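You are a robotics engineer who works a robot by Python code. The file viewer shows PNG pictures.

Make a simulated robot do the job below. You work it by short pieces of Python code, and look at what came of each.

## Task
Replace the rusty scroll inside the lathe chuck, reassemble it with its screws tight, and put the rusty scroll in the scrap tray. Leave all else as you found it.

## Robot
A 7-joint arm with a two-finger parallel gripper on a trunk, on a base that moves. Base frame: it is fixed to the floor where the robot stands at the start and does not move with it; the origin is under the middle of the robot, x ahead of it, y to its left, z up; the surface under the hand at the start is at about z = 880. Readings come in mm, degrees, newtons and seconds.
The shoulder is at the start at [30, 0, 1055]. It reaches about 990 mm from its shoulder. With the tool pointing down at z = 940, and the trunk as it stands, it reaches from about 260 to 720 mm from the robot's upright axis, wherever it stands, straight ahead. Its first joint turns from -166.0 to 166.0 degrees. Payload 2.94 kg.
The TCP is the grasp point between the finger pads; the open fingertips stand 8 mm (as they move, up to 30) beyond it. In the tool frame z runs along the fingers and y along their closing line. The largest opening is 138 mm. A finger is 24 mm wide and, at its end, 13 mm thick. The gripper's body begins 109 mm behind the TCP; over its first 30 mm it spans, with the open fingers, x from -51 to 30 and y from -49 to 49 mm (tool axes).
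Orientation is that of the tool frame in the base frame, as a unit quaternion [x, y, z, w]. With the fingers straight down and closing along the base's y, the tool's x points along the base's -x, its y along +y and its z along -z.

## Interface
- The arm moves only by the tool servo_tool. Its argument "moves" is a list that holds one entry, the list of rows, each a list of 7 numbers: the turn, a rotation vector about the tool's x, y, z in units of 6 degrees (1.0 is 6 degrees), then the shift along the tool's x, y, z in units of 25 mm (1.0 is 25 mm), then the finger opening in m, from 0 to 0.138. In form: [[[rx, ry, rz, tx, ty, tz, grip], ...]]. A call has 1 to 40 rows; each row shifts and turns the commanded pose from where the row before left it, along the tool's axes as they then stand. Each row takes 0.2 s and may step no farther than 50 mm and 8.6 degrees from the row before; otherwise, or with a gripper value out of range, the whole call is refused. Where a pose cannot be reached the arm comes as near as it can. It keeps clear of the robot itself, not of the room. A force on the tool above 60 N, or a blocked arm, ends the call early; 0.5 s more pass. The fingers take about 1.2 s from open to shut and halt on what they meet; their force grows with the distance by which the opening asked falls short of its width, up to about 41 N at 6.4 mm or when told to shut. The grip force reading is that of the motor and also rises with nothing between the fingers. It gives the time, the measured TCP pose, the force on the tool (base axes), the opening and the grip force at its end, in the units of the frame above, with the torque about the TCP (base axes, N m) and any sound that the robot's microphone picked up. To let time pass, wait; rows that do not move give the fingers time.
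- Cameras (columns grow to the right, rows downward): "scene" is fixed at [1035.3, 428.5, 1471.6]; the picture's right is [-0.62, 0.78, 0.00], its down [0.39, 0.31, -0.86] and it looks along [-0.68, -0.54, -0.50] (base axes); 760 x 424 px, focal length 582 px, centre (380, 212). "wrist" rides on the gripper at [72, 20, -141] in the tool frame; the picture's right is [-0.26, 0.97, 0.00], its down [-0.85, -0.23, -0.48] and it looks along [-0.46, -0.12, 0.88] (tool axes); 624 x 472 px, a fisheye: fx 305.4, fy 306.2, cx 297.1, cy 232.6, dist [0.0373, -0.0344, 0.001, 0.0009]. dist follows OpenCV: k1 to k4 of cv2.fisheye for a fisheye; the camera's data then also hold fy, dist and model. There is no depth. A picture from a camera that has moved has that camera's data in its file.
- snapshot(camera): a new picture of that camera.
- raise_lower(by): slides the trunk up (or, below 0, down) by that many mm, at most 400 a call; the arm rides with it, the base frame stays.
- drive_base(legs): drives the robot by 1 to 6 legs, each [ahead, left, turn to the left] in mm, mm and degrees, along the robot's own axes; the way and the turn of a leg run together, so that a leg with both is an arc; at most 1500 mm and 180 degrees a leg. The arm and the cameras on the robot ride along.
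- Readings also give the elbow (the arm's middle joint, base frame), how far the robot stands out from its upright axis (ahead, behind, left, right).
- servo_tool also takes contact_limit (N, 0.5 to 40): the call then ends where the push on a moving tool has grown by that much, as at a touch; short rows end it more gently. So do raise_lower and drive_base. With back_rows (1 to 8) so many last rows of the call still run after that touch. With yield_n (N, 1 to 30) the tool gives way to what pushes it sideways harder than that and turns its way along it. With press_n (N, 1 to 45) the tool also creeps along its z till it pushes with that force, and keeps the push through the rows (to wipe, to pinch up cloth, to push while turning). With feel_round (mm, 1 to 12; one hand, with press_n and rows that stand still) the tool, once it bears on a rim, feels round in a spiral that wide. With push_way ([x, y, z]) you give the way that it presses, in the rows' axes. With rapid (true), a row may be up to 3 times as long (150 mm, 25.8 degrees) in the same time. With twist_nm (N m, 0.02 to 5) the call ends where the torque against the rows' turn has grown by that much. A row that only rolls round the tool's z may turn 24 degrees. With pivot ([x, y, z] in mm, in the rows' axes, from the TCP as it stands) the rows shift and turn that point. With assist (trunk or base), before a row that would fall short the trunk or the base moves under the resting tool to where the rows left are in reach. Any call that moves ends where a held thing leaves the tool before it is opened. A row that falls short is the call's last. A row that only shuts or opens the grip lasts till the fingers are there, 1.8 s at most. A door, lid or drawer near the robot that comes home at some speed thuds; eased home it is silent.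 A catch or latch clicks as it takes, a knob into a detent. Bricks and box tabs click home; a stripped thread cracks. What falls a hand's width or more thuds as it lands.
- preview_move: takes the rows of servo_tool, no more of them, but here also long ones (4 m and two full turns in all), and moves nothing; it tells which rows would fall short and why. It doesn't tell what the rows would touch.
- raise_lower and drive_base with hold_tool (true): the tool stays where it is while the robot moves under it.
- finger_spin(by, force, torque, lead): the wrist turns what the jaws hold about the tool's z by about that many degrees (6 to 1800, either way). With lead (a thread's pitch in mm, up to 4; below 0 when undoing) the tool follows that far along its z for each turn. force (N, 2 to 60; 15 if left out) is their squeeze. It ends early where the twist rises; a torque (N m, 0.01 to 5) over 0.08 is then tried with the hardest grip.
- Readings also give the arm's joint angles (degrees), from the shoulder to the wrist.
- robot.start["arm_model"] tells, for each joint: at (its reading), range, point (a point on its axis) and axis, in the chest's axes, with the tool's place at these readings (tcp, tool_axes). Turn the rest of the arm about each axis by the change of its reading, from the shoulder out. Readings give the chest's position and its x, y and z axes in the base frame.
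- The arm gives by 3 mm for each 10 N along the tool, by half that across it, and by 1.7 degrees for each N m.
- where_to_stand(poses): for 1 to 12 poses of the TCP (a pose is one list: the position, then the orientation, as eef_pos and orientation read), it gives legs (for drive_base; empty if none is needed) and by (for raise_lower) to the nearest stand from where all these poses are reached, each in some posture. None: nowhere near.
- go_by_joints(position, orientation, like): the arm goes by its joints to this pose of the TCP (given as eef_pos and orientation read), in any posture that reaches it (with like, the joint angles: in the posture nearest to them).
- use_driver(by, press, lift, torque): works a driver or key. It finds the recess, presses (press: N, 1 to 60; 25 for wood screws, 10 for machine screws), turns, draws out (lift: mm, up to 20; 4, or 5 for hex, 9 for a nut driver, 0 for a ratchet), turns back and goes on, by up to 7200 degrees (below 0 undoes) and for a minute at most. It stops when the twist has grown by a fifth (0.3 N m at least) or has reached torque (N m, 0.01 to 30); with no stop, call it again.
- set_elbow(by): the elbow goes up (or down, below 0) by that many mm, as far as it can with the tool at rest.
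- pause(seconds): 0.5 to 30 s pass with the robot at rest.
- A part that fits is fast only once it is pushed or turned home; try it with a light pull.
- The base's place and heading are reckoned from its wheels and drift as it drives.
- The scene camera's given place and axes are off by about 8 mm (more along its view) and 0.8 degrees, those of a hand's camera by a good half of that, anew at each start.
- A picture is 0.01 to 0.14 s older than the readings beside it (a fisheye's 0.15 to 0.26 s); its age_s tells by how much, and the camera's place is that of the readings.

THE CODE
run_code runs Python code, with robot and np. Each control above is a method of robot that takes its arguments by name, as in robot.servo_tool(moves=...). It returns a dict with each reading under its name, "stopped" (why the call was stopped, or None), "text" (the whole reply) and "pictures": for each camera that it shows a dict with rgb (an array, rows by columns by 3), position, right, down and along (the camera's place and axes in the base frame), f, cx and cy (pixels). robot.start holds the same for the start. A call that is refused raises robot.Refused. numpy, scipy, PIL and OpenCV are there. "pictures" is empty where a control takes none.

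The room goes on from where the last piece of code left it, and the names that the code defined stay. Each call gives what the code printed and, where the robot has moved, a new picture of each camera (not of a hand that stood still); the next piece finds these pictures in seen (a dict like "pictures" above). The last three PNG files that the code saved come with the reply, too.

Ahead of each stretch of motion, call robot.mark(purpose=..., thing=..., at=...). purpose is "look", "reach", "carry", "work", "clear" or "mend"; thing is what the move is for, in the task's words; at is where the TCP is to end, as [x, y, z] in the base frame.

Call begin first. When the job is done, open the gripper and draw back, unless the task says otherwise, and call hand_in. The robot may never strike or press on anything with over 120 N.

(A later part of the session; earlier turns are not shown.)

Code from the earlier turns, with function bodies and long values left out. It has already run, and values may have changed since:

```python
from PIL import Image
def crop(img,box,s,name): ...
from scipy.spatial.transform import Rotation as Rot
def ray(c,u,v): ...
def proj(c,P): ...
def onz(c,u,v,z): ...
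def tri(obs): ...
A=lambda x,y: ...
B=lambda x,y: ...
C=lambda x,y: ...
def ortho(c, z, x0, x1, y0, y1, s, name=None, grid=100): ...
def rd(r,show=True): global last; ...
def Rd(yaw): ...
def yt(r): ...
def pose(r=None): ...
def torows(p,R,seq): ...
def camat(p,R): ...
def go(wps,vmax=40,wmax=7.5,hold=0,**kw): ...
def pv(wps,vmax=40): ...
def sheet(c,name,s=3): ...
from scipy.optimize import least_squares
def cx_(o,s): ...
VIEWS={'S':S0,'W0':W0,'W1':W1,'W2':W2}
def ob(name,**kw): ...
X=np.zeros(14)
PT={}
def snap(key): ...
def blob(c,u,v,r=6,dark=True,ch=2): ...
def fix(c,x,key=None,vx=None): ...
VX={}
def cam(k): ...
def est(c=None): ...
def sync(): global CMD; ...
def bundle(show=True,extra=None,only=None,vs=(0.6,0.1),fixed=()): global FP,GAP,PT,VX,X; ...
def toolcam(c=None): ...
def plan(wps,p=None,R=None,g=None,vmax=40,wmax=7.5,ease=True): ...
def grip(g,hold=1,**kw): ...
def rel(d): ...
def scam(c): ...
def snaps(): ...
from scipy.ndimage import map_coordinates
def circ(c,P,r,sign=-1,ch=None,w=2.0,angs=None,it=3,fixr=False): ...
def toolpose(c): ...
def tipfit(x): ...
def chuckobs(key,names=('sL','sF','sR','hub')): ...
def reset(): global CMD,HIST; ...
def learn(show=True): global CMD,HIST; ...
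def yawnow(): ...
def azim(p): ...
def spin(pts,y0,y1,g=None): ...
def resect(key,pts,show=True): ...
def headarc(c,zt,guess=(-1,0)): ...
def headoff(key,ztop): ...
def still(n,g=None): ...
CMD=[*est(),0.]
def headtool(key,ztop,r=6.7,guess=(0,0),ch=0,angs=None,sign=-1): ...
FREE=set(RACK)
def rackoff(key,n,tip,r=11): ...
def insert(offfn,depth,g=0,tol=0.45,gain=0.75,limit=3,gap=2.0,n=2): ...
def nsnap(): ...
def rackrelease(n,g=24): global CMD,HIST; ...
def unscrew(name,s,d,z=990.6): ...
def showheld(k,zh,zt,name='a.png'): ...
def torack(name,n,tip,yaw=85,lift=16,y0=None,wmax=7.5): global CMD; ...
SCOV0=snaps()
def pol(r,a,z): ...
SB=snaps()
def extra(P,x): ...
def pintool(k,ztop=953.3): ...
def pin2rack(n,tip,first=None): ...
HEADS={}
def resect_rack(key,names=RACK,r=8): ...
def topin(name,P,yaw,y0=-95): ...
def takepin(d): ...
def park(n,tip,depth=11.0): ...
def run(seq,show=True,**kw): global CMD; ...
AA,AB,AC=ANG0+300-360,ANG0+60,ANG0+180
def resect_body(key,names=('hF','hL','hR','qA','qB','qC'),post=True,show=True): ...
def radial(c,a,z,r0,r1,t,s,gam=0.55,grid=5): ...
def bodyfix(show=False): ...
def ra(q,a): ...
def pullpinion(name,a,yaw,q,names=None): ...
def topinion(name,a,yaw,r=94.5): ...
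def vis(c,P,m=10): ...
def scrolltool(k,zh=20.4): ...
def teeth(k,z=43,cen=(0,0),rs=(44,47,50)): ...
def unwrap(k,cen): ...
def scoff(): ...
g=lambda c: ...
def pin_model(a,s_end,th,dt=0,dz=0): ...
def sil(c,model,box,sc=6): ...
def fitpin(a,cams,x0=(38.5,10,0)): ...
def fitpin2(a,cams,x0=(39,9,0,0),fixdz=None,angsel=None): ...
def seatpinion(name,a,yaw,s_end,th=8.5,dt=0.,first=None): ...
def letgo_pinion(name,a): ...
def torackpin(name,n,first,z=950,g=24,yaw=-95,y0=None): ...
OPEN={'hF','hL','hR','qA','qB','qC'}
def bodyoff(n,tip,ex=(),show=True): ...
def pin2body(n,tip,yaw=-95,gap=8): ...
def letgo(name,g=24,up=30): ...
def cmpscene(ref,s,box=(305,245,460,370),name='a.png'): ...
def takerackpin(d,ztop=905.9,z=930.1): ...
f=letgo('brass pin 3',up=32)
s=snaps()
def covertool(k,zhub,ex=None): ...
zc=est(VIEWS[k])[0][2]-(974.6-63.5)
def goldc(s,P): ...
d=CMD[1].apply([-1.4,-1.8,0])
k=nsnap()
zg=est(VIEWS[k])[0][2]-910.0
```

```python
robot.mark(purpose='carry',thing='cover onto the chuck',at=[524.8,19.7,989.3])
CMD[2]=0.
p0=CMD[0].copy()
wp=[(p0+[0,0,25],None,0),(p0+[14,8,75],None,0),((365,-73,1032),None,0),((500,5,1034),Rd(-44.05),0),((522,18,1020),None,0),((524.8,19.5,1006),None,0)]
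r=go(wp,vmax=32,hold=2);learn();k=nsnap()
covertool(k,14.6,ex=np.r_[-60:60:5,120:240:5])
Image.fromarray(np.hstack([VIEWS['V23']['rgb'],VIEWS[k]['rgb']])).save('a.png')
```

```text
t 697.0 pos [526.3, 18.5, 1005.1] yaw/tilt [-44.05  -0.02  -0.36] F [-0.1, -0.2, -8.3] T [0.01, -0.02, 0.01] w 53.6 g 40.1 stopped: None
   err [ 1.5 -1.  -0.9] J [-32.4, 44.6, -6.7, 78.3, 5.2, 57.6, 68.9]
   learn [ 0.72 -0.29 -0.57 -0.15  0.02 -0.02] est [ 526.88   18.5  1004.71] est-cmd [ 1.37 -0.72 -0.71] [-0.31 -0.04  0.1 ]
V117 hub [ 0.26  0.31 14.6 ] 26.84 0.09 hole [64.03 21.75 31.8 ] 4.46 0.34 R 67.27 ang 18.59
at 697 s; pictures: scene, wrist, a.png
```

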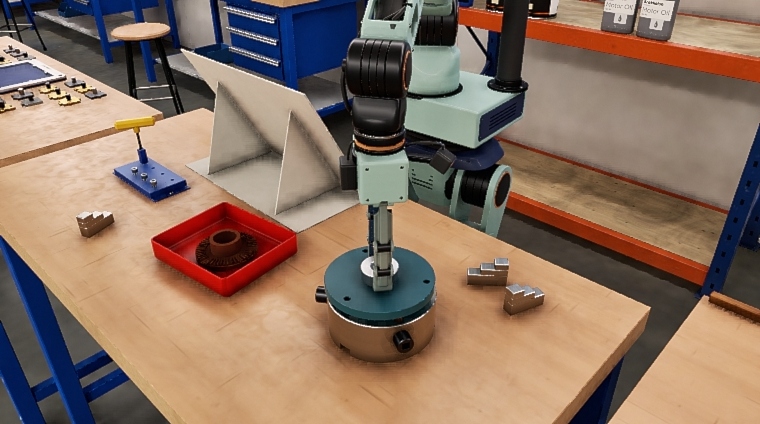

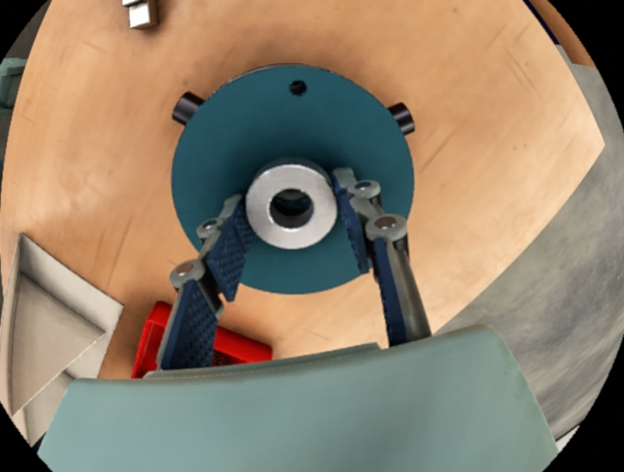

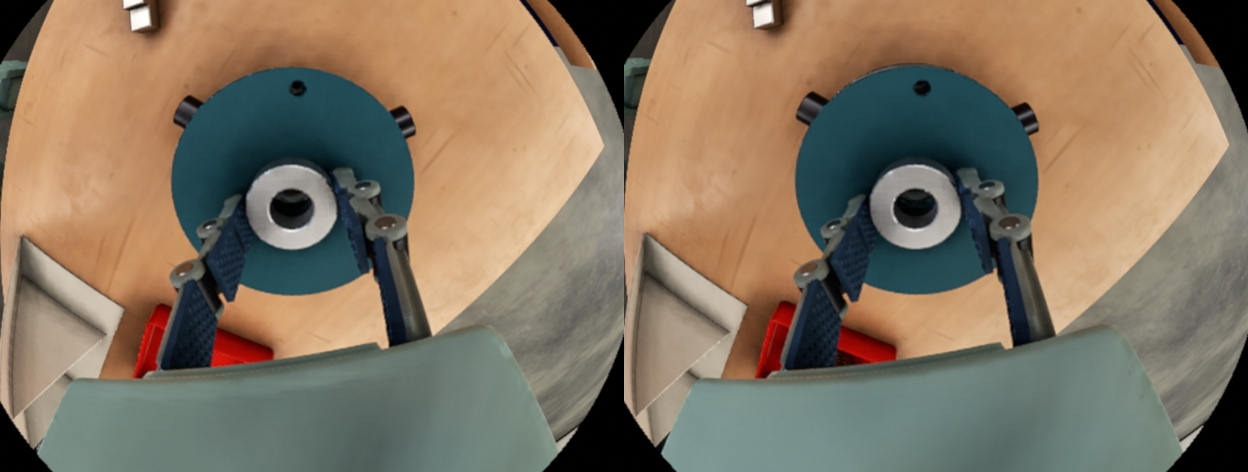

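```python
from scipy.ndimage import gaussian_filter
def patch(c,P,h,s=2.0):
    g=np.arange(-h,h+1e-6,1/s);Xg,Yg=np.meshgrid(g,g,indexing='ij');Q=np.stack([Xg.ravel()+P[0],Yg.ravel()+P[1],np.full(Xg.size,P[2])],1)
    uv=proj(c,Q);v=map_coordinates(c['rgb'].astype(float).mean(2),[uv[:,1],uv[:,0]],order=3).reshape(Xg.shape)
    return v
def match(cr,c,P,h,sg=5):
    def hp(v):
        v=np.log(v.clip(1)+15);v=gaussian_filter(v,1.2)-gaussian_filter(v,sg*2);v-=v.mean();return v/np.linalg.norm(v)
    a=hp(patch(cr,P,h));W=np.outer(np.hanning(a.shape[0]),np.hanning(a.shape[0]))**0.5
    f=lambda x:((hp(patch(c,P+[x[0],x[1],0],h))-a)*W).ravel()
    s=least_squares(f,np.zeros(2),diff_step=None,x_scale=1.0,method='lm',max_nfev=60)
    J=s.jac;cov=np.linalg.inv(J.T@J)*np.sum(s.fun**2)/60
    return s.x,np.sum(s.fun**2),cov
cr=cam('V22')
cand=[(onz(cr,u,v,z),h) for u,v,z,h in [(135,18,918,14),(520,70,879,25),(455,155,879,22),(330,345,879,18),(470,60,879,25),(75,175,879,25),(300,25,879,20),(608,148,879,30),(500,240,879,25),(120,312,880,14),(15,242,880,20)]]
cand+=[(pol(97,AB,922),7),(pol(97,AC,922),7)]
def relfix(k,cr=cr,cand=cand,show=True):
    VX[k]=np.zeros(6);c=cam(k);ob=[]
    for P,h in cand:
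        x,e,cov=match(cr,c,P,h)
        if show: print(P.round(0),x.round(2),round(e,3),np.sqrt(np.diag(cov)).round(2))
        if e<0.25: ob.append((P,proj(c,P+[x[0],x[1],0])[0],np.linalg.cholesky(np.linalg.inv(cov+0.1**2*np.eye(2))).T))
    def res(v):
        cc=fix(VIEWS[k],X,k,v)
        return np.r_[np.concatenate([L@(onz(cc,*uv,P[2])-P)[:2] for P,uv,L in ob]),v[:3]/1.3,v[3:]/0.2]
    s=least_squares(res,np.zeros(6),loss='soft_l1');VX[k]=s.x;print('VX',s.x,'res',s.fun[:-6].round(1))
    q,Q=toolpose(cam(k));q0,Q0=toolpose(cr)
    d=(q0+Q0.apply([-0.07,0.24,45]))-(q+Q.apply([0.26,0.31,45]));print('seat - now',d,'rot',np.degrees((Q0*Q.inv()).as_rotvec()))
    return d,np.degrees((Q0*Q.inv()).as_rotvec())
d,w=relfix('V23',show=False)
d,w=relfix(k)
```

```text
VX [-0.75 -0.35 -0.52 -0.04 -0.06  0.06] res [-3.4 -0.1  1.1 -0.1  0.7 -0.7 -1.9 23.  -0.7 -0.8  2.1 -0.1  0.3  0.9  0.  -0.1  0.6  0.4  1.3 -0.1 -1.1 -0.9 -2.6 -0.6  0.8  2.1]
seat - now [ -1.45   0.21 -12.6 ] rot [ 0.04 -0.04 -0.02]
[358.  73. 918.] [0.77 0.25] 0.017 [0.13 0.11]
[653. 221. 879.] [2.47 0.96] 0.013 [0.12 0.04]
[646. 108. 879.] [2.35 0.17] 0.01 [0.04 0.18]
[ 682. -158.  879.] [-0.32  9.79] 0.167 [0.49 0.47]
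[603. 188. 879.] [2.03 0.89] 0.083 [0.16 0.2 ]
[326. -98. 879.] [ 1.85 -0.38] 0.051 [0.14 0.19]
[468. 123. 879.] [0.05 0.04] 0.015 [1.71 1.58]
[840. 272. 879.] [3.98 1.52] 0.027 [0.12 0.09]
[765.  72. 879.] [3.38 0.34] 0.068 [0.18 0.14]
[ 421. -261.  880.] [ 2.46 -0.96] 0.035 [0.17 0.1 ]
[ 231. -252.  880.] [ 1.65 -0.85] 0.043 [0.18 0.21]
[577. 102. 922.] [1.1  0.12] 0.001 [0.02 0.03]
[428.  24. 922.] [1.52 0.3 ] 0.001 [0.06 0.02]
VX [-1.05 -0.17 -0.89  0.01  0.14 -0.05] res [-3.4  1.7  0.7  0.3 -0.6 -1.1 -2.8 22.2 -0.5  0.9  1.7 -0.2 -0.9 -0.1  1.2 -1.   0.3  0.1  3.2 -0.5  0.2 -1.7 -8.9 -1.8  0.6  4.1]
seat - now [ -3.45   1.71 -12.28] rot [ 0.49  0.03 -0.09]
at 697 s; pictures: none, as the robot has not moved
```

```python
cand2=[c_ for i,c_ in enumerate(cand) if i not in (3,6)]
d,w=relfix('V23',cand=cand2,show=False)
d,w=relfix('V21',cand=cand2,show=False)
d,w=relfix(k,cand=cand2,show=False)
def holeview(ks,name='a.png'):
    ims=[]
    for kk in ks:
        c=toolcam(VIEWS[kk]);c['rgb']=(255*(c['rgb']/255.)**0.5).astype(np.uint8)
        ims.append(ortho(c,31.8,54,86,10,34,16,None,4))
    Image.fromarray(np.hstack(ims)).save(name)
holeview(['V22','V23',k])
print(toolpose(cam(k))[0],toolpose(cr)[0],CMD[0],np.degrees((toolpose(cam(k))[1]*Rd(-44.05).inv()).as_rotvec()),np.degrees((toolpose(cr)[1]*Rd(-44.05).inv()).as_rotvec()))
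```

```text
VX [-0.66 -0.42 -0.47 -0.02 -0.04  0.06] res [-3.8 -0.1  1.2  0.1  0.7 -0.6 -0.6 -0.7  1.9 -0.2 -0.1 -0.2  0.4  0.4  1.3  0.1 -1.3 -1.  -2.4 -0.7  0.7  2. ]
seat - now [ -1.47   0.22 -12.62] rot [ 0.03 -0.06 -0.02]
VX [ 0.21  0.05  2.25 -0.08  0.01  0.04] res [-0.1 -0.4 -0.4 -0.5  0.5 -0.2 -0.2  1.7  0.4 -0.6  0.   0.1  1.   0.6 -2.   1.2 -1.8 -1.3 -0.7 -0.8  2.2  0.8]
seat - now [ 0.07 -0.08 -2.33] rot [ 0.11 -0.06 -0.02]
VX [-0.97 -0.26 -0.85  0.02  0.16 -0.05] res [-3.6  1.5  0.8  0.4 -0.6 -1.1 -0.4  1.   1.5 -0.3  1.  -1.1 -0.   0.1  3.3 -0.2  0.1 -1.9 -8.7 -1.9  0.6  3.8]
seat - now [ -3.47   1.74 -12.29] rot [ 0.47  0.01 -0.09]
[ 526.23   18.09 1003.49] [522.58  19.73 991.19] [ 525.52   19.21 1005.43] [-0.53  0.09  0.11] [-0.05  0.11  0.02]
at 697 s; pictures: a.png
```

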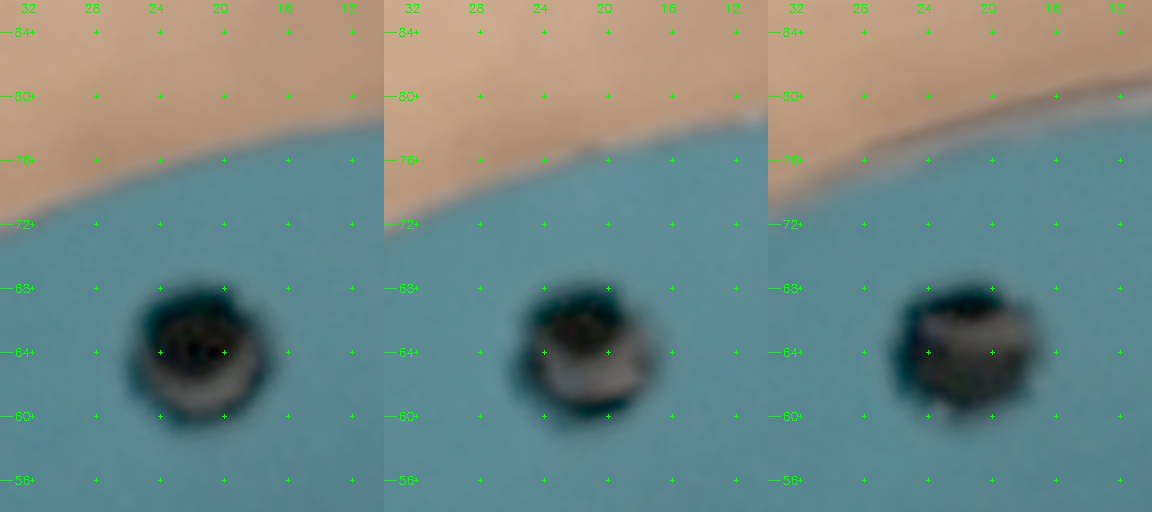

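```python
Rn=Rot.from_rotvec(np.radians([0.25,0,-0.05]))*CMD[1]
r=go([(rel([-2.6,1.5,-3]),Rn,0)],hold=2,vmax=5)
k=nsnap();d,w=relfix(k,cand=cand2,show=False);holeview(['V22','V23',k])
```

```text
t 697.9 pos [523.3, 20.9, 1002.4] yaw/tilt [-43.94  -0.02   0.26] F [-0.6, -0.3, -7.4] T [-0.05, 0.02, 0.0] w 53.6 g 40.1 stopped: None
   err [ 0.38  0.19 -0.03] J [-32.3, 44.2, -6.3, 79.4, 5.6, 56.6, 68.8]
VX [-0.23 -0.59  0.88  0.04  0.01  0.04] res [-5.4  0.   0.6 -0.2  0.8 -0.3  0.2  0.4  1.5 -1.6 -0.3 -0.5  0.5  0.7 -0.6  0.1  0.3  0.  -7.  -0.7  0.5  6.1]
seat - now [  0.45  -1.06 -11.08] rot [-0.22  0.05 -0.09]
at 698 s; pictures: scene, wrist, a.png
```

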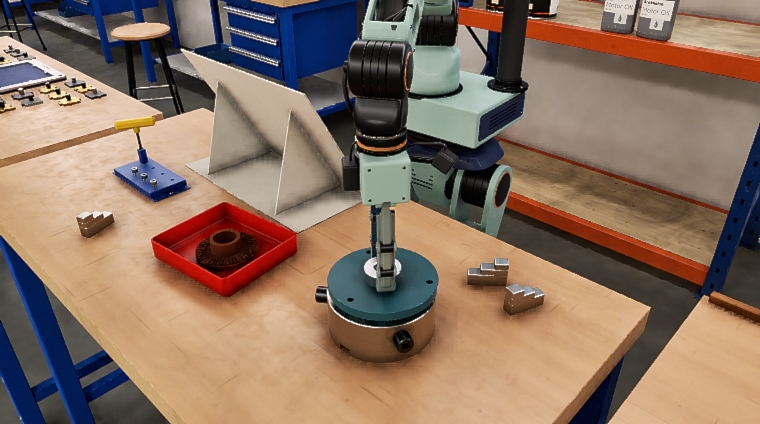

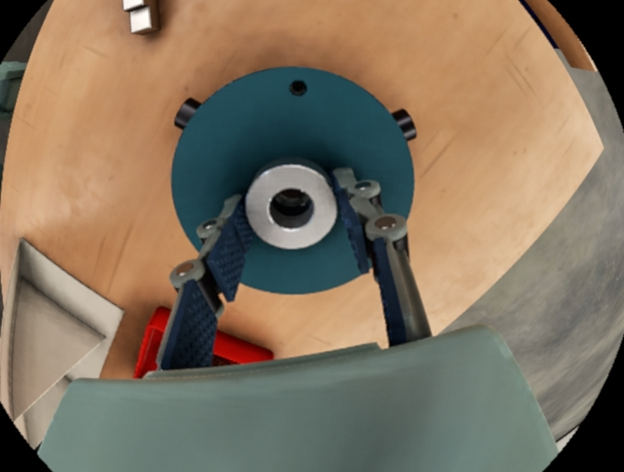

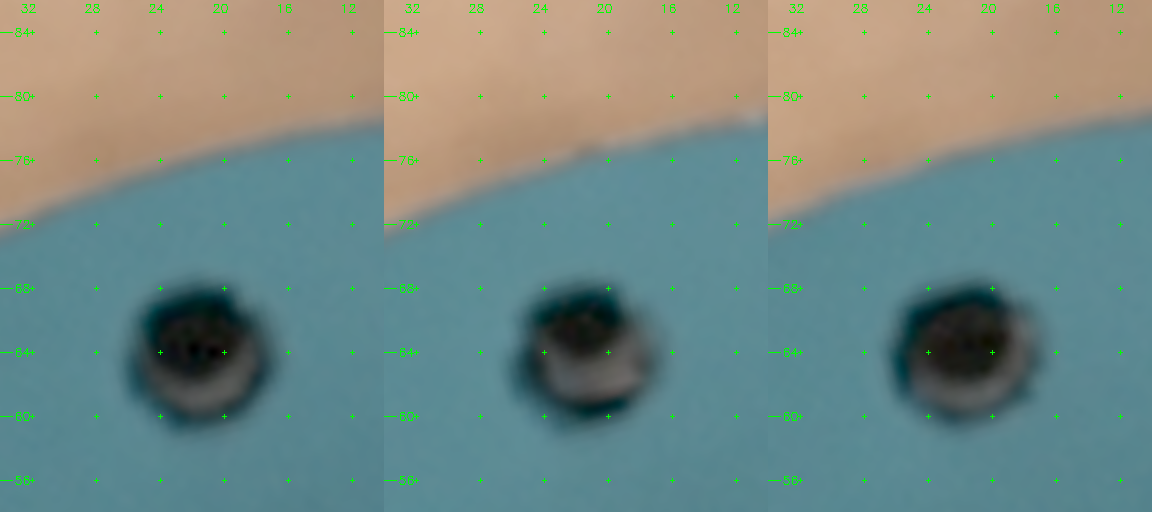

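```python
seq=plan([(rel([0.35,-0.75,-2]),None,0),(rel([0.35,-0.75,-15.5]),None,0)],vmax=2.5,ease=False)
r=run(seq,contact_limit=4)
k=nsnap();d,w=relfix(k,cand=cand2,show=False);holeview(['V22','V23',k]);print(est()[0])
```

```text
t 700.0 pos [522.9, 19.7, 990.7] yaw/tilt [-43.94  -0.15  -0.06] F [0.1, 0.2, -7.4] T [-0.02, 0.02, 0.0] w 53.6 g 39.9 stopped: stopped in row 7: the force on the tool changed by as much as was asked; the commanded pose now lies on the row's line, as far along as the tool got
VX [-0.32  0.98  0.97 -0.1   0.08  0.01] res [-0.4 -0.  -0.1  0.   0.3 -1.7 -0.5  0.5  0.5 -1.   0.3 -0.2  0.3  0.6  2.5  0.4 -1.9 -1.2 -6.3 -1.4  1.9  3.7]
seat - now [ 0.81 -0.37 -0.2 ] rot [ 0.21 -0.17 -0.13]
[522.77  19.53 990.51]
at 700 s; pictures: scene, wrist, a.png
```

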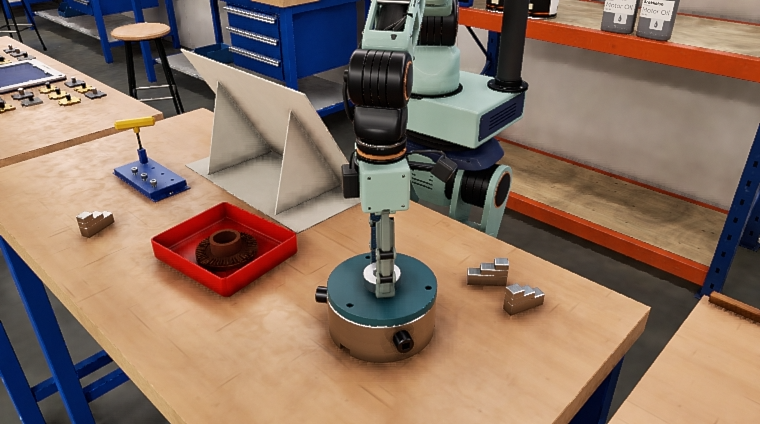

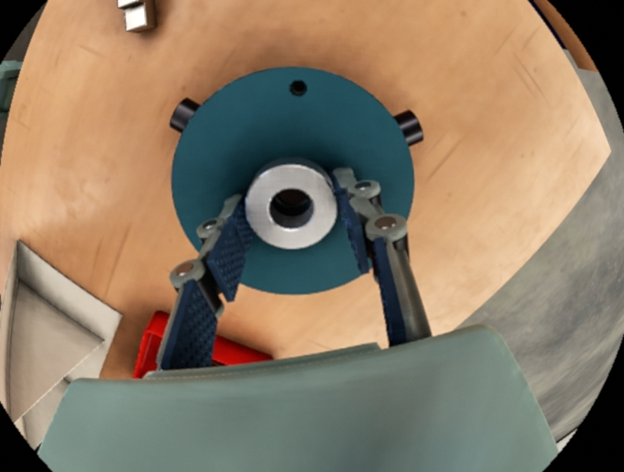

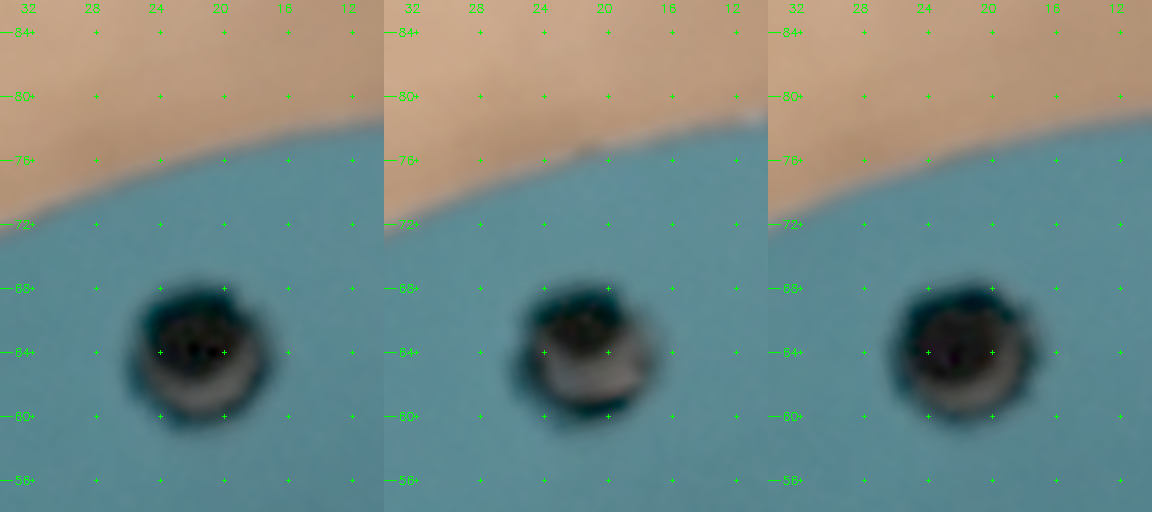

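```python
reset();robot.mark(purpose='work',thing='press the cover home',at=[523.5,19.5,989.3])
r=run(plan([(rel([0.3,-0.2,-6]),None,0)],vmax=1.2,ease=False),contact_limit=16)
k=nsnap();d,w=relfix(k,cand=cand2,show=False);holeview(['V22','V23',k]);print(est()[0])
covertool(k,14.6,ex=np.r_[-60:60:5,120:240:5])
cmpscene(SCOV0,snaps(),name='b.png')
```

```text
t 701.4 pos [522.9, 19.8, 990.7] yaw/tilt [-43.9   -0.19  -0.17] F [-1.7, -1.5, 4.3] T [0.38, -0.46, 0.09] w 53.6 g 40.3 stopped: None
   err [-0.17  0.47  6.19] J [-32.4, 45.5, -6.4, 79.2, 5.5, 55.8, 68.8]
VX [-0.75  0.55  1.   -0.03  0.03  0.  ] res [-1.4  0.2 -0.1  0.7  0.4 -0.9 -0.1 -0.4  0.2 -1.   0.1 -0.6  0.7 -0.2  1.   0.2  0.1 -0.9 -5.9 -0.3  1.5  4.3]
seat - now [ 1.07 -0.23 -0.15] rot [ 0.19 -0.1  -0.17]
[522.73  19.6  990.5 ]
V120 hub [ 0.29  0.34 14.6 ] 26.87 0.11 hole [63.79 21.81 31.8 ] 4.58 0.14 R 67.03 ang 18.69
at 701 s; pictures: scene, wrist, a.png, b.png
```

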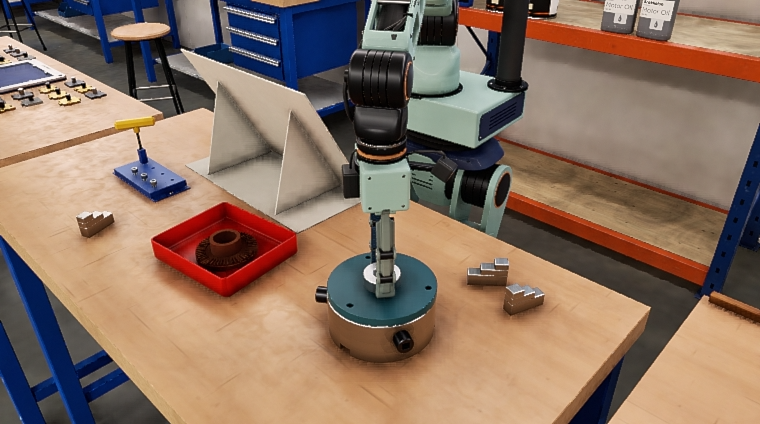

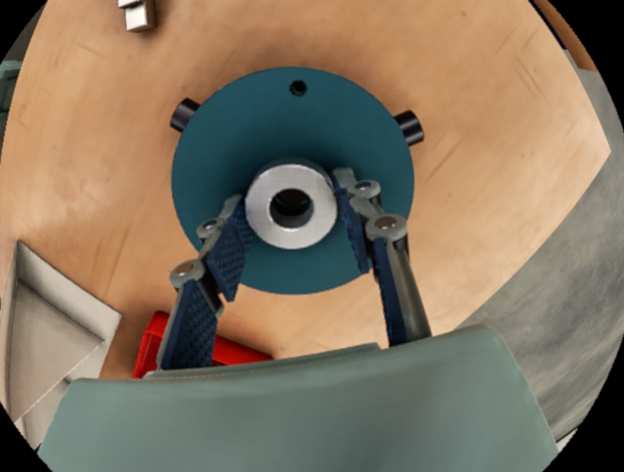

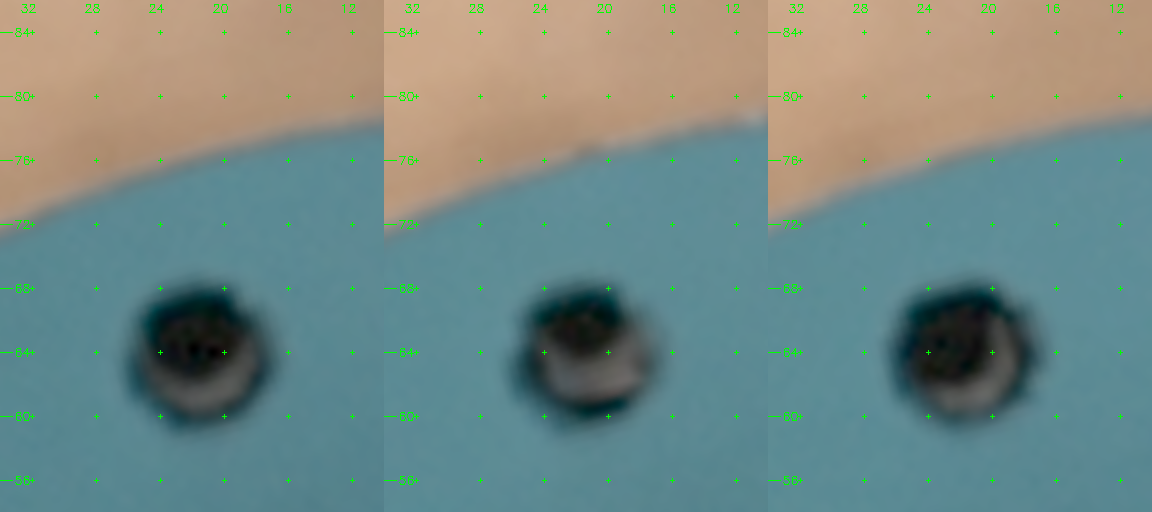

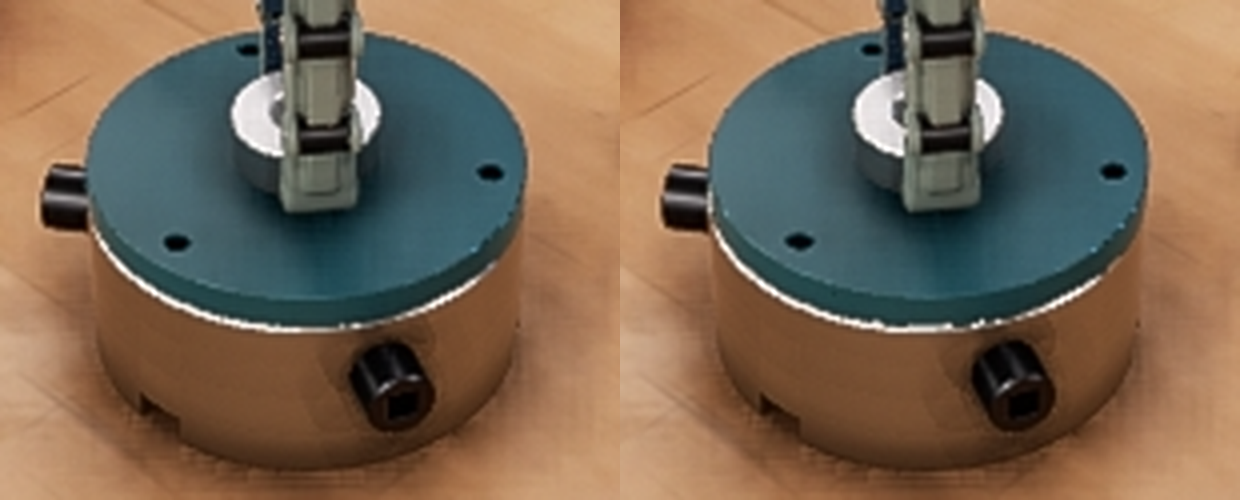

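```python
def scenholes(s,z=957.4,r=4.5,names=('sF','sL','sR'),ch=1):
    c=scam(s);out=[]
    for n in names:
        P=np.r_[PT[n][:2],z];u,v=proj(c,P)[0];b=blob(c,u,v,r=5,ch=ch);out.append(onz(c,*b,z)[:2]-P[:2])
    return np.array(out)
s=snaps()
print('before lift',scenholes(SCOV0).round(2).tolist());print('now',scenholes(s).round(2).tolist())
def threadoff(k,zc=31.8):
    ct=toolcam(VIEWS[k]);H,hr,he=circ(ct,[63.7,21.7,zc],4.5,sign=1,ch=[-1,1,1],w=1.5)
    T,tr,te=circ(ct,[H[0],H[1],zc+15.5],3.0,sign=1,ch=0,w=1.6,angs=np.arange(100,300,5));T,tr,te=circ(ct,T,tr,sign=1,ch=0,w=1.0,angs=np.arange(100,300,5))
    print(k,H,round(hr,2),T,round(tr,2),round(te,2),'thread-hole',(T-H)[:2].round(2),'base',CMD[1].apply(np.r_[(T-H)[:2],0]).round(2))
for kk in ('V20','V21','V22','V119','V120'): threadoff(kk,{'V20':55.8,'V21':33.5}.get(kk,31.8)) if kk!='V20' else None
ims=[]
for kk,zc in (('V20',55.8),('V22',31.8),('V120',31.8)):
    c=toolcam(VIEWS[kk]);c['rgb']=(255*(c['rgb']/255.)**0.5).astype(np.uint8);ims.append(ortho(c,zc,56,74,13,31,22,None,2))
Image.fromarray(np.hstack(ims)).save('a.png')
```

```text
before lift [[0.26, 0.06], [0.31, -0.04], [-2.08, 2.97]]
now [[-0.95, 0.3], [-0.84, 0.4], [-2.54, 3.68]]
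V21 [63.87 21.6  33.5 ] 4.53 [64.48 21.82 49.  ] 2.98 0.07 thread-hole [0.62 0.22] base [-0.29  0.59 -0.  ]
V22 [63.65 21.5  31.8 ] 4.47 [65.06 21.71 47.3 ] 3.61 0.26 thread-hole [1.41 0.21] base [-0.87  1.13  0.  ]
V119 [63.83 21.75 31.8 ] 4.53 [65.51 22.91 47.3 ] 4.46 0.42 thread-hole [1.68 1.16] base [-0.4  2.  -0. ]
V120 [63.81 21.75 31.8 ] 4.52 [64.27 23.49 47.3 ] 3.82 0.4 thread-hole [0.46 1.74] base [ 0.88  1.57 -0.01]
at 701 s; pictures: a.png
```

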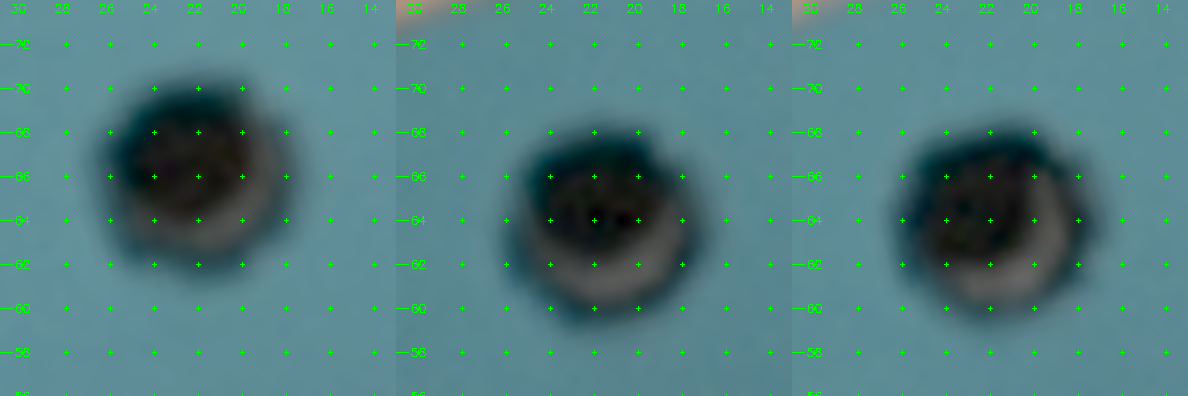

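```python
robot.mark(purpose='work',thing='line the cover up with the threads',at=[523.9,19.7,990.5])
Rn=Rot.from_rotvec(np.radians([0.15,-0.1,-0.1]))*CMD[1]
r=run([(rel([0.3,0,3]),CMD[1],0.),(rel([0.8,0.1,4.5]),Rn,0.),(rel([0.8,0.1,4.5]),Rn,0.),(rel([0.8,0.1,4.5]),Rn,0.)])
k=nsnap();d,w=relfix(k,cand=cand2,show=False);s=snaps();print('now',scenholes(s).round(2).tolist());threadoff(k)
def holeview3(k,zc=31.8,ctr=(65,22)):
    ims=[]
    for kk,z_,c_ in (('V20',55.8,(65,22)),('V22',31.8,(65,22)),(k,zc,ctr)):
        c=toolcam(VIEWS[kk]);c['rgb']=(255*(c['rgb']/255.)**0.5).astype(np.uint8);ims.append(ortho(c,z_,c_[0]-9,c_[0]+9,c_[1]-9,c_[1]+9,22,None,2)[:396,:396])
    Image.fromarray(np.hstack(ims)).save('a.png')
holeview3(k)
```

```text
t 702.3 pos [523.3, 20.0, 990.7] yaw/tilt [-44.16  -0.26  -0.02] F [-1.1, -1.9, -3.1] T [-0.24, 0.4, 0.12] w 53.6 g 40.4 stopped: None
   err [-0.57  0.57  1.69] J [-32.4, 45.4, -6.5, 79.3, 5.6, 55.9, 69.1]
VX [-0.82 -0.33  0.94 -0.07  0.04  0.22] res [-0.5  0.4 -0.1  0.   0.1 -0.6 -0.2 -0.1  0.5 -0.7  0.9 -0.4 -0.2  0.8  1.4  0.2 -0.4 -1.2 -5.6 -0.8  1.   3. ]
seat - now [ 0.7  -0.36 -0.1 ] rot [ 0.19 -0.1   0.07]
now [[-0.29, 0.05], [-0.17, 0.72], [-2.45, 3.82]]
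V121 [63.76 21.79 31.8 ] 4.54 [65.27 23.1  47.3 ] 4.38 0.36 thread-hole [1.51 1.31] base [-0.17  1.99  0.  ]
at 702 s; pictures: scene, wrist, a.png
```

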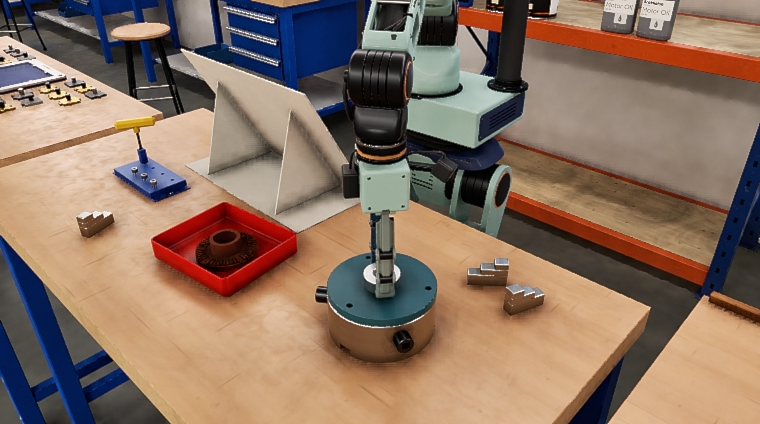

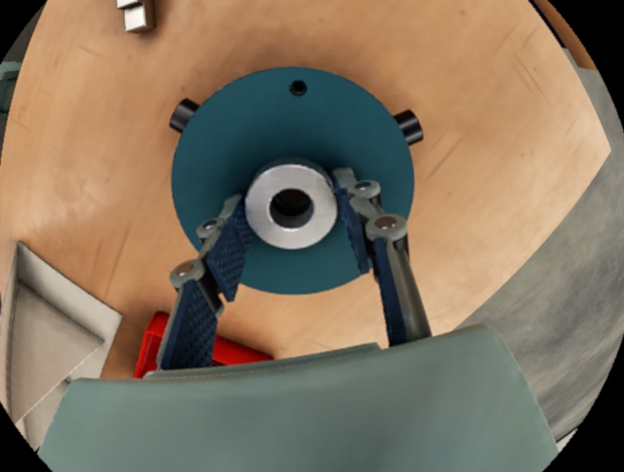

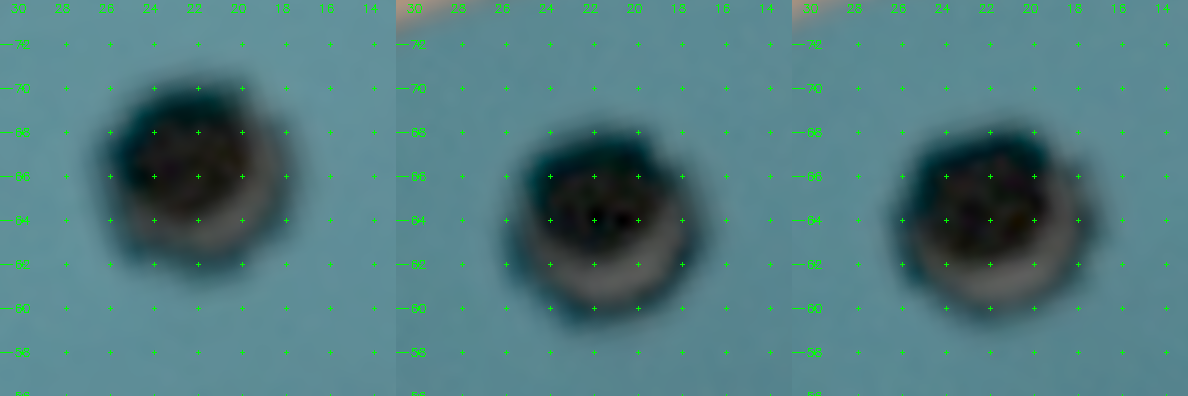

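```python
def toscrew(name,n,first,y0,yaw=85,z=954,g=24,wmax=8):
    global CMD
    h=HEADS[n];robot.mark(purpose='reach',thing=name,at=[round(float(h[0]),1),round(float(h[1]),1),933.5])
    c0=CMD;up=first[-1][0];CMD=[up,CMD[1],g]
    wp=spin([(max(520,up[0]),up[1]-60,1045),(535,-260,1048),(525,-500,1030),(h[0]+5,h[1]+32,1002)],y0,yaw,g);CMD=c0
    wp=first+wp+[((h[0],h[1]+4,z+24),Rd(yaw),g),((h[0],h[1]+0.5,z),Rd(yaw),g)]
    r=go(wp,hold=2,wmax=wmax,**({'rapid':True} if wmax>8.5 else {}))
    if not r['stopped']: learn()
    return r
def screwtool(k,ztop=908.6): return headtool(k,ztop,r=6.6,ch=0,angs=np.arange(0,360,5))
robot.mark(purpose='clear',thing='cover',at=[523.5,19.7,1020])
r=grip(72,hold=0);reset()
r=toscrew('screw 1','rf1',[(rel([0,0,18]),None,72),(rel([0,-4,32]),None,72)],-44)
k=nsnap();d=screwtool(k)
s=snaps();print('cover holes',scenholes(s).round(2).tolist())
ortho(toolcam(VIEWS[k]),est(VIEWS[k])[0][2]-908.6,-20,20,-20,20,15,'a.png',5)
cmpscene(robot.start['pictures']['scene'],s,name='b.png')
```

```text
t 704.0 pos [521.7, 20.2, 990.5] yaw/tilt [-44.31   0.19   0.17] F [0.2, -0.2, -0.1] T [-0.01, -0.02, -0.01] w 72.3 g 0.0 stopped: None
   err [-2.17  0.77  1.49] J [-32.3, 45.2, -6.4, 79.8, 5.7, 55.0, 69.0]
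t 708.6 pos [504.5, -612.4, 952.1] yaw/tilt [85.06 -0.17 -0.15] F [-0.6, 0.3, -0.4] T [0.0, 0.0, -0.03] w 23.7 g 0.1 stopped: None
   err [ 2.64  3.72 -1.9 ] J [44.1, 53.0, 14.8, 73.3, -14.6, 55.6, -111.7]
   learn [ 2.57  1.76 -1.66  0.1   0.08  0.19] est [ 504.97 -612.6   951.74] est-cmd [ 0.54  1.76 -0.59] [-0.21  0.1  -0.03]
head in tool [ 2.96  2.33 43.14] r 6.63 e 0.63 -> move [-2.57 -2.75 -0.  ]
cover holes [[0.01, 0.43], [0.53, 1.33], [-0.55, 1.29]]
at 709 s; pictures: scene, wrist, a.png, b.png
```

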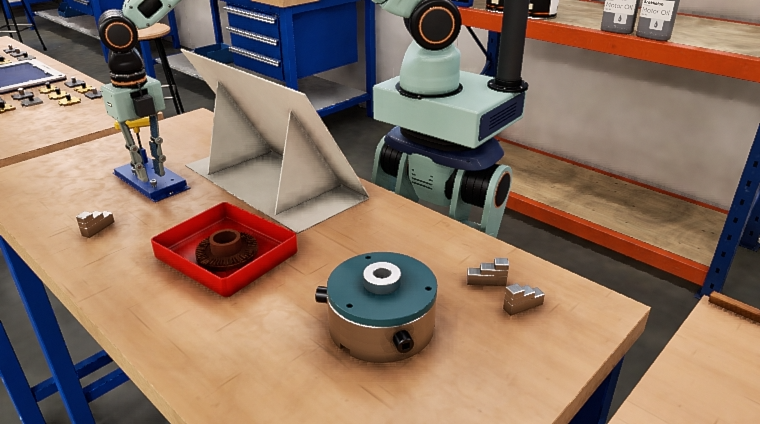

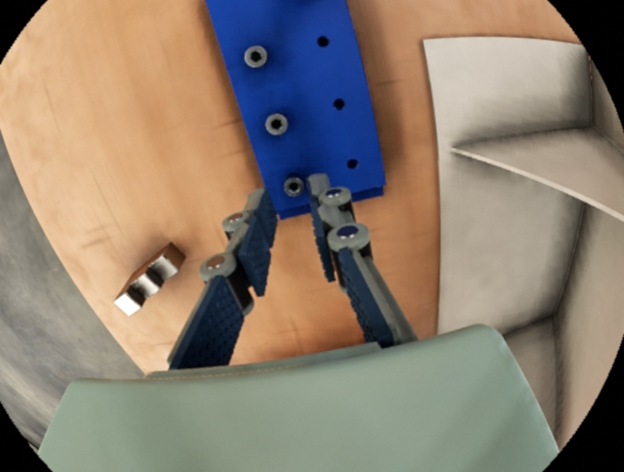

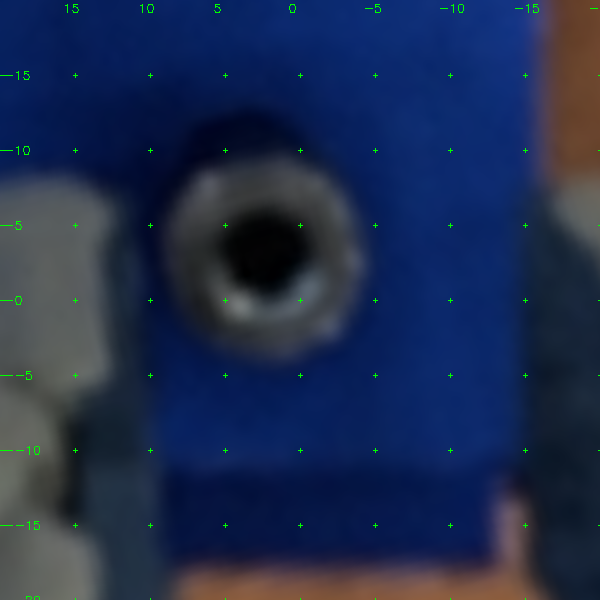

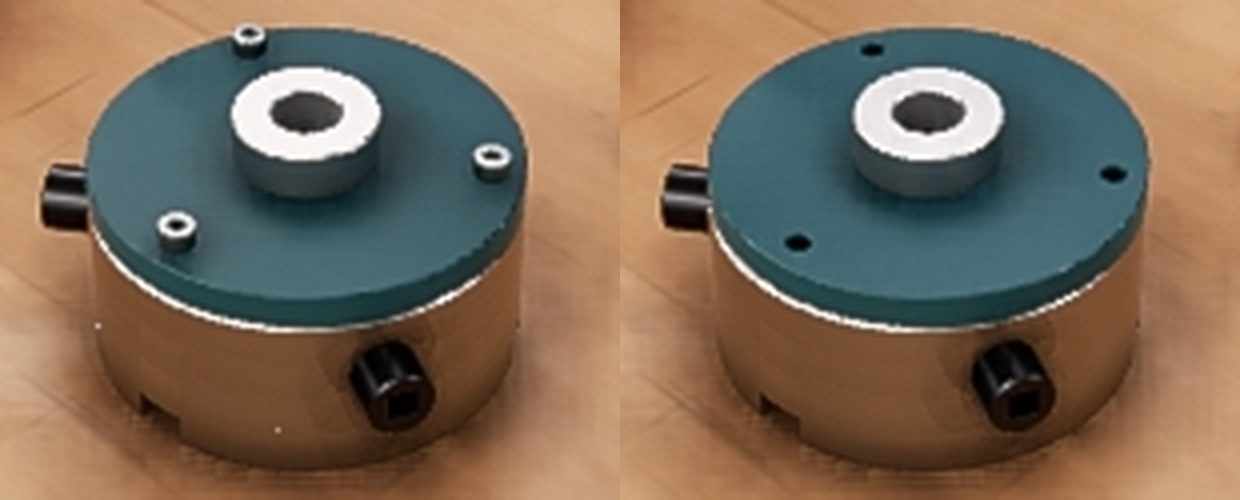

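```python
def takescrew(d,ztop=908.6,zh0=25.0):
    z=CMD[0][2]-(est()[0][2]-ztop-zh0)*0.97
    go([(np.r_[CMD[0][:2]+0.7*d[:2],CMD[0][2]-10],None,24),(np.r_[CMD[0][:2]+0.7*d[:2],z],None,24)],vmax=10,hold=2);d=screwtool(nsnap(),ztop)
    e=est()[0][2]-ztop-zh0
    if np.hypot(*d[:2])>1.3 or abs(e)>1.2: go([(rel(0.55*d-[0,0,0.6*e]),None,24)],hold=1);d=screwtool(nsnap(),ztop)
    grip(0,hold=0);zh=est()[0][2]-ztop;print('head top in tool',zh)
    return zh
zh=takescrew(d)
robot.mark(purpose='carry',thing='screw 1 into the cover',at=[592.4,17.5,995.6])
r=go([(rel([0,0,17]),None,0)],vmax=4.5,contact_limit=8)
k=nsnap();showheld(k,zh,zh+24.5)
```

```text
t 709.6 pos [501.9, -617.3, 932.9] yaw/tilt [85.06 -0.17 -0.15] F [-0.8, 0.2, -0.7] T [0.02, 0.02, -0.04] w 23.7 g 0.0 stopped: None
   err [-0.73 -1.02 -1.84] J [44.2, 54.7, 14.4, 73.3, -14.9, 53.9, -111.8]
head in tool [ 0.13  1.19 24.79] r 6.65 e 0.4 -> move [-1.2  -0.03  0.  ]
t 710.4 pos [501.9, -617.2, 932.8] yaw/tilt [85.06 -0.17 -0.15] F [-0.5, -0.7, -1.4] T [-0.04, 0.02, -0.03] w 12.9 g 40.6 stopped: None
   err [-0.73 -0.92 -1.94] J [44.2, 54.7, 14.4, 73.3, -14.9, 53.9, -111.8]
head top in tool 24.690049553445874
t 711.8 pos [503.9, -617.7, 949.7] yaw/tilt [85.06 -0.17 -0.15] F [0.1, -0.7, -0.9] T [0.0, 0.0, 0.01] w 12.9 g 41.1 stopped: None
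   err [ 1.27 -1.42 -2.04] J [44.4, 53.4, 14.8, 72.7, -14.6, 55.8, -112.1]
at 712 s; pictures: scene, wrist, a.png
```

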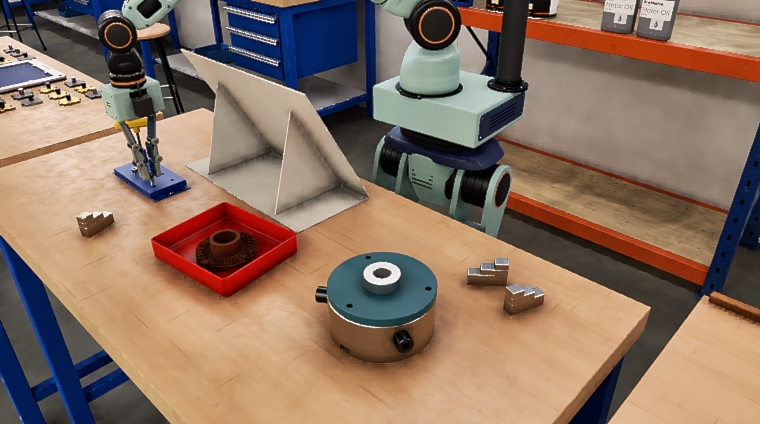

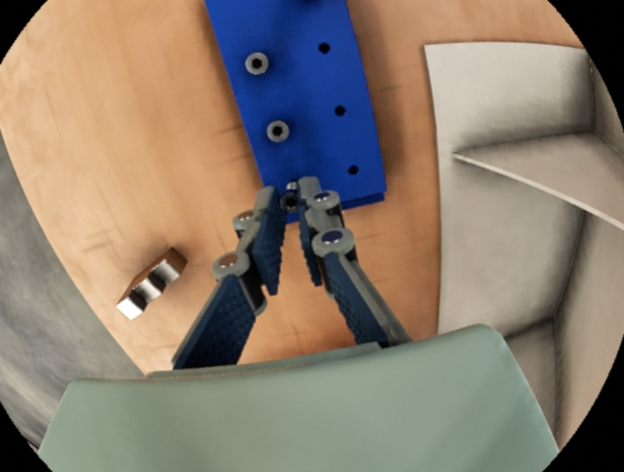

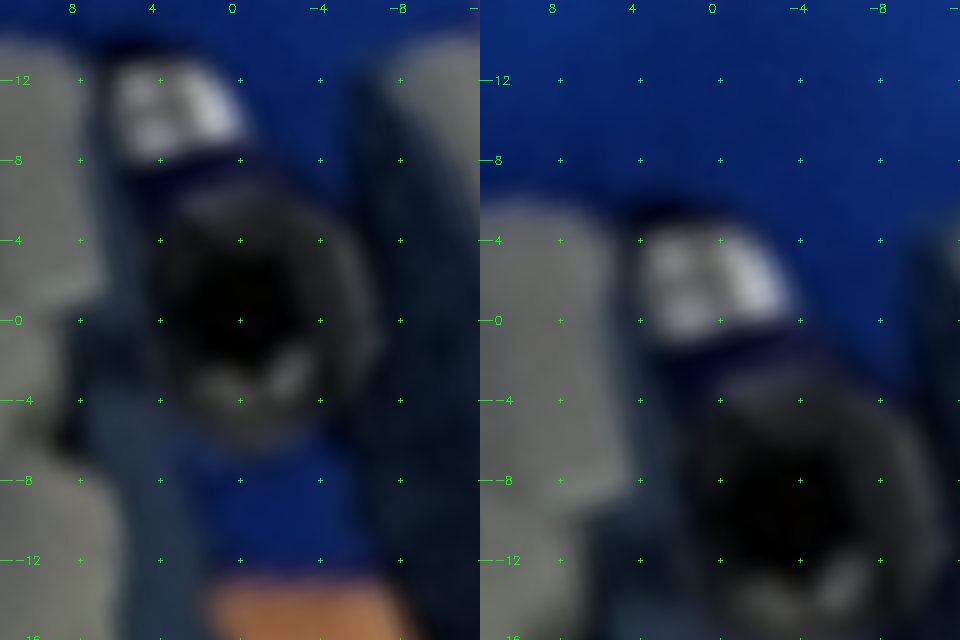

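```python
HEADS.pop('rf1');FREE.add('rf1')
ZC=957.4
def screw2cover(n,tip,yaw,y0,gap=8,wmax=8):
    global CMD
    h=np.r_[PT[n][:2],ZC];tgt=np.array([h[0],h[1],h[2]+gap])-Rd(yaw).apply(tip)
    up=rel([2,12,30]);c0=CMD;CMD=[up,CMD[1],0]
    wp=spin([(515,-520,1030),(max(535,(h[0]+510)/2),-260,1055),(tgt[0],tgt[1]-50,1058)],y0,yaw,0);CMD=c0
    wp=[(up,None,0)]+wp+[((tgt[0],tgt[1]-5,tgt[2]+18),Rd(yaw),0),(tgt,Rd(yaw),0)]
    r=go(wp,hold=2,wmax=wmax,**({'rapid':True} if wmax>8.5 else {}))
    if not r['stopped']: learn()
    return r
tip=np.array([0.1,0,zh+28])
r=screw2cover('sF',tip,85,85)
k=nsnap();c=cam(k)
ortho(c,ZC,435,615,-70,110,4.5,'a.png',20)
```

```text
t 716.2 pos [592.7, 17.9, 1018.5] yaw/tilt [85.06 -0.06  0.41] F [0.2, 0.0, 0.7] T [-0.04, -0.01, 0.02] w 12.9 g 41.1 stopped: None
   err [0.32 0.47 0.41] J [-16.0, 55.0, 19.1, 58.3, -16.3, 68.9, -51.7]
   learn [ 0.47  0.04 -0.07  0.05  0.05 -0.01] est [ 593.57   17.67 1017.5 ] est-cmd [ 0.71  0.2  -0.52] [0.32 0.05 0.07]
at 716 s; pictures: scene, wrist, a.png
```

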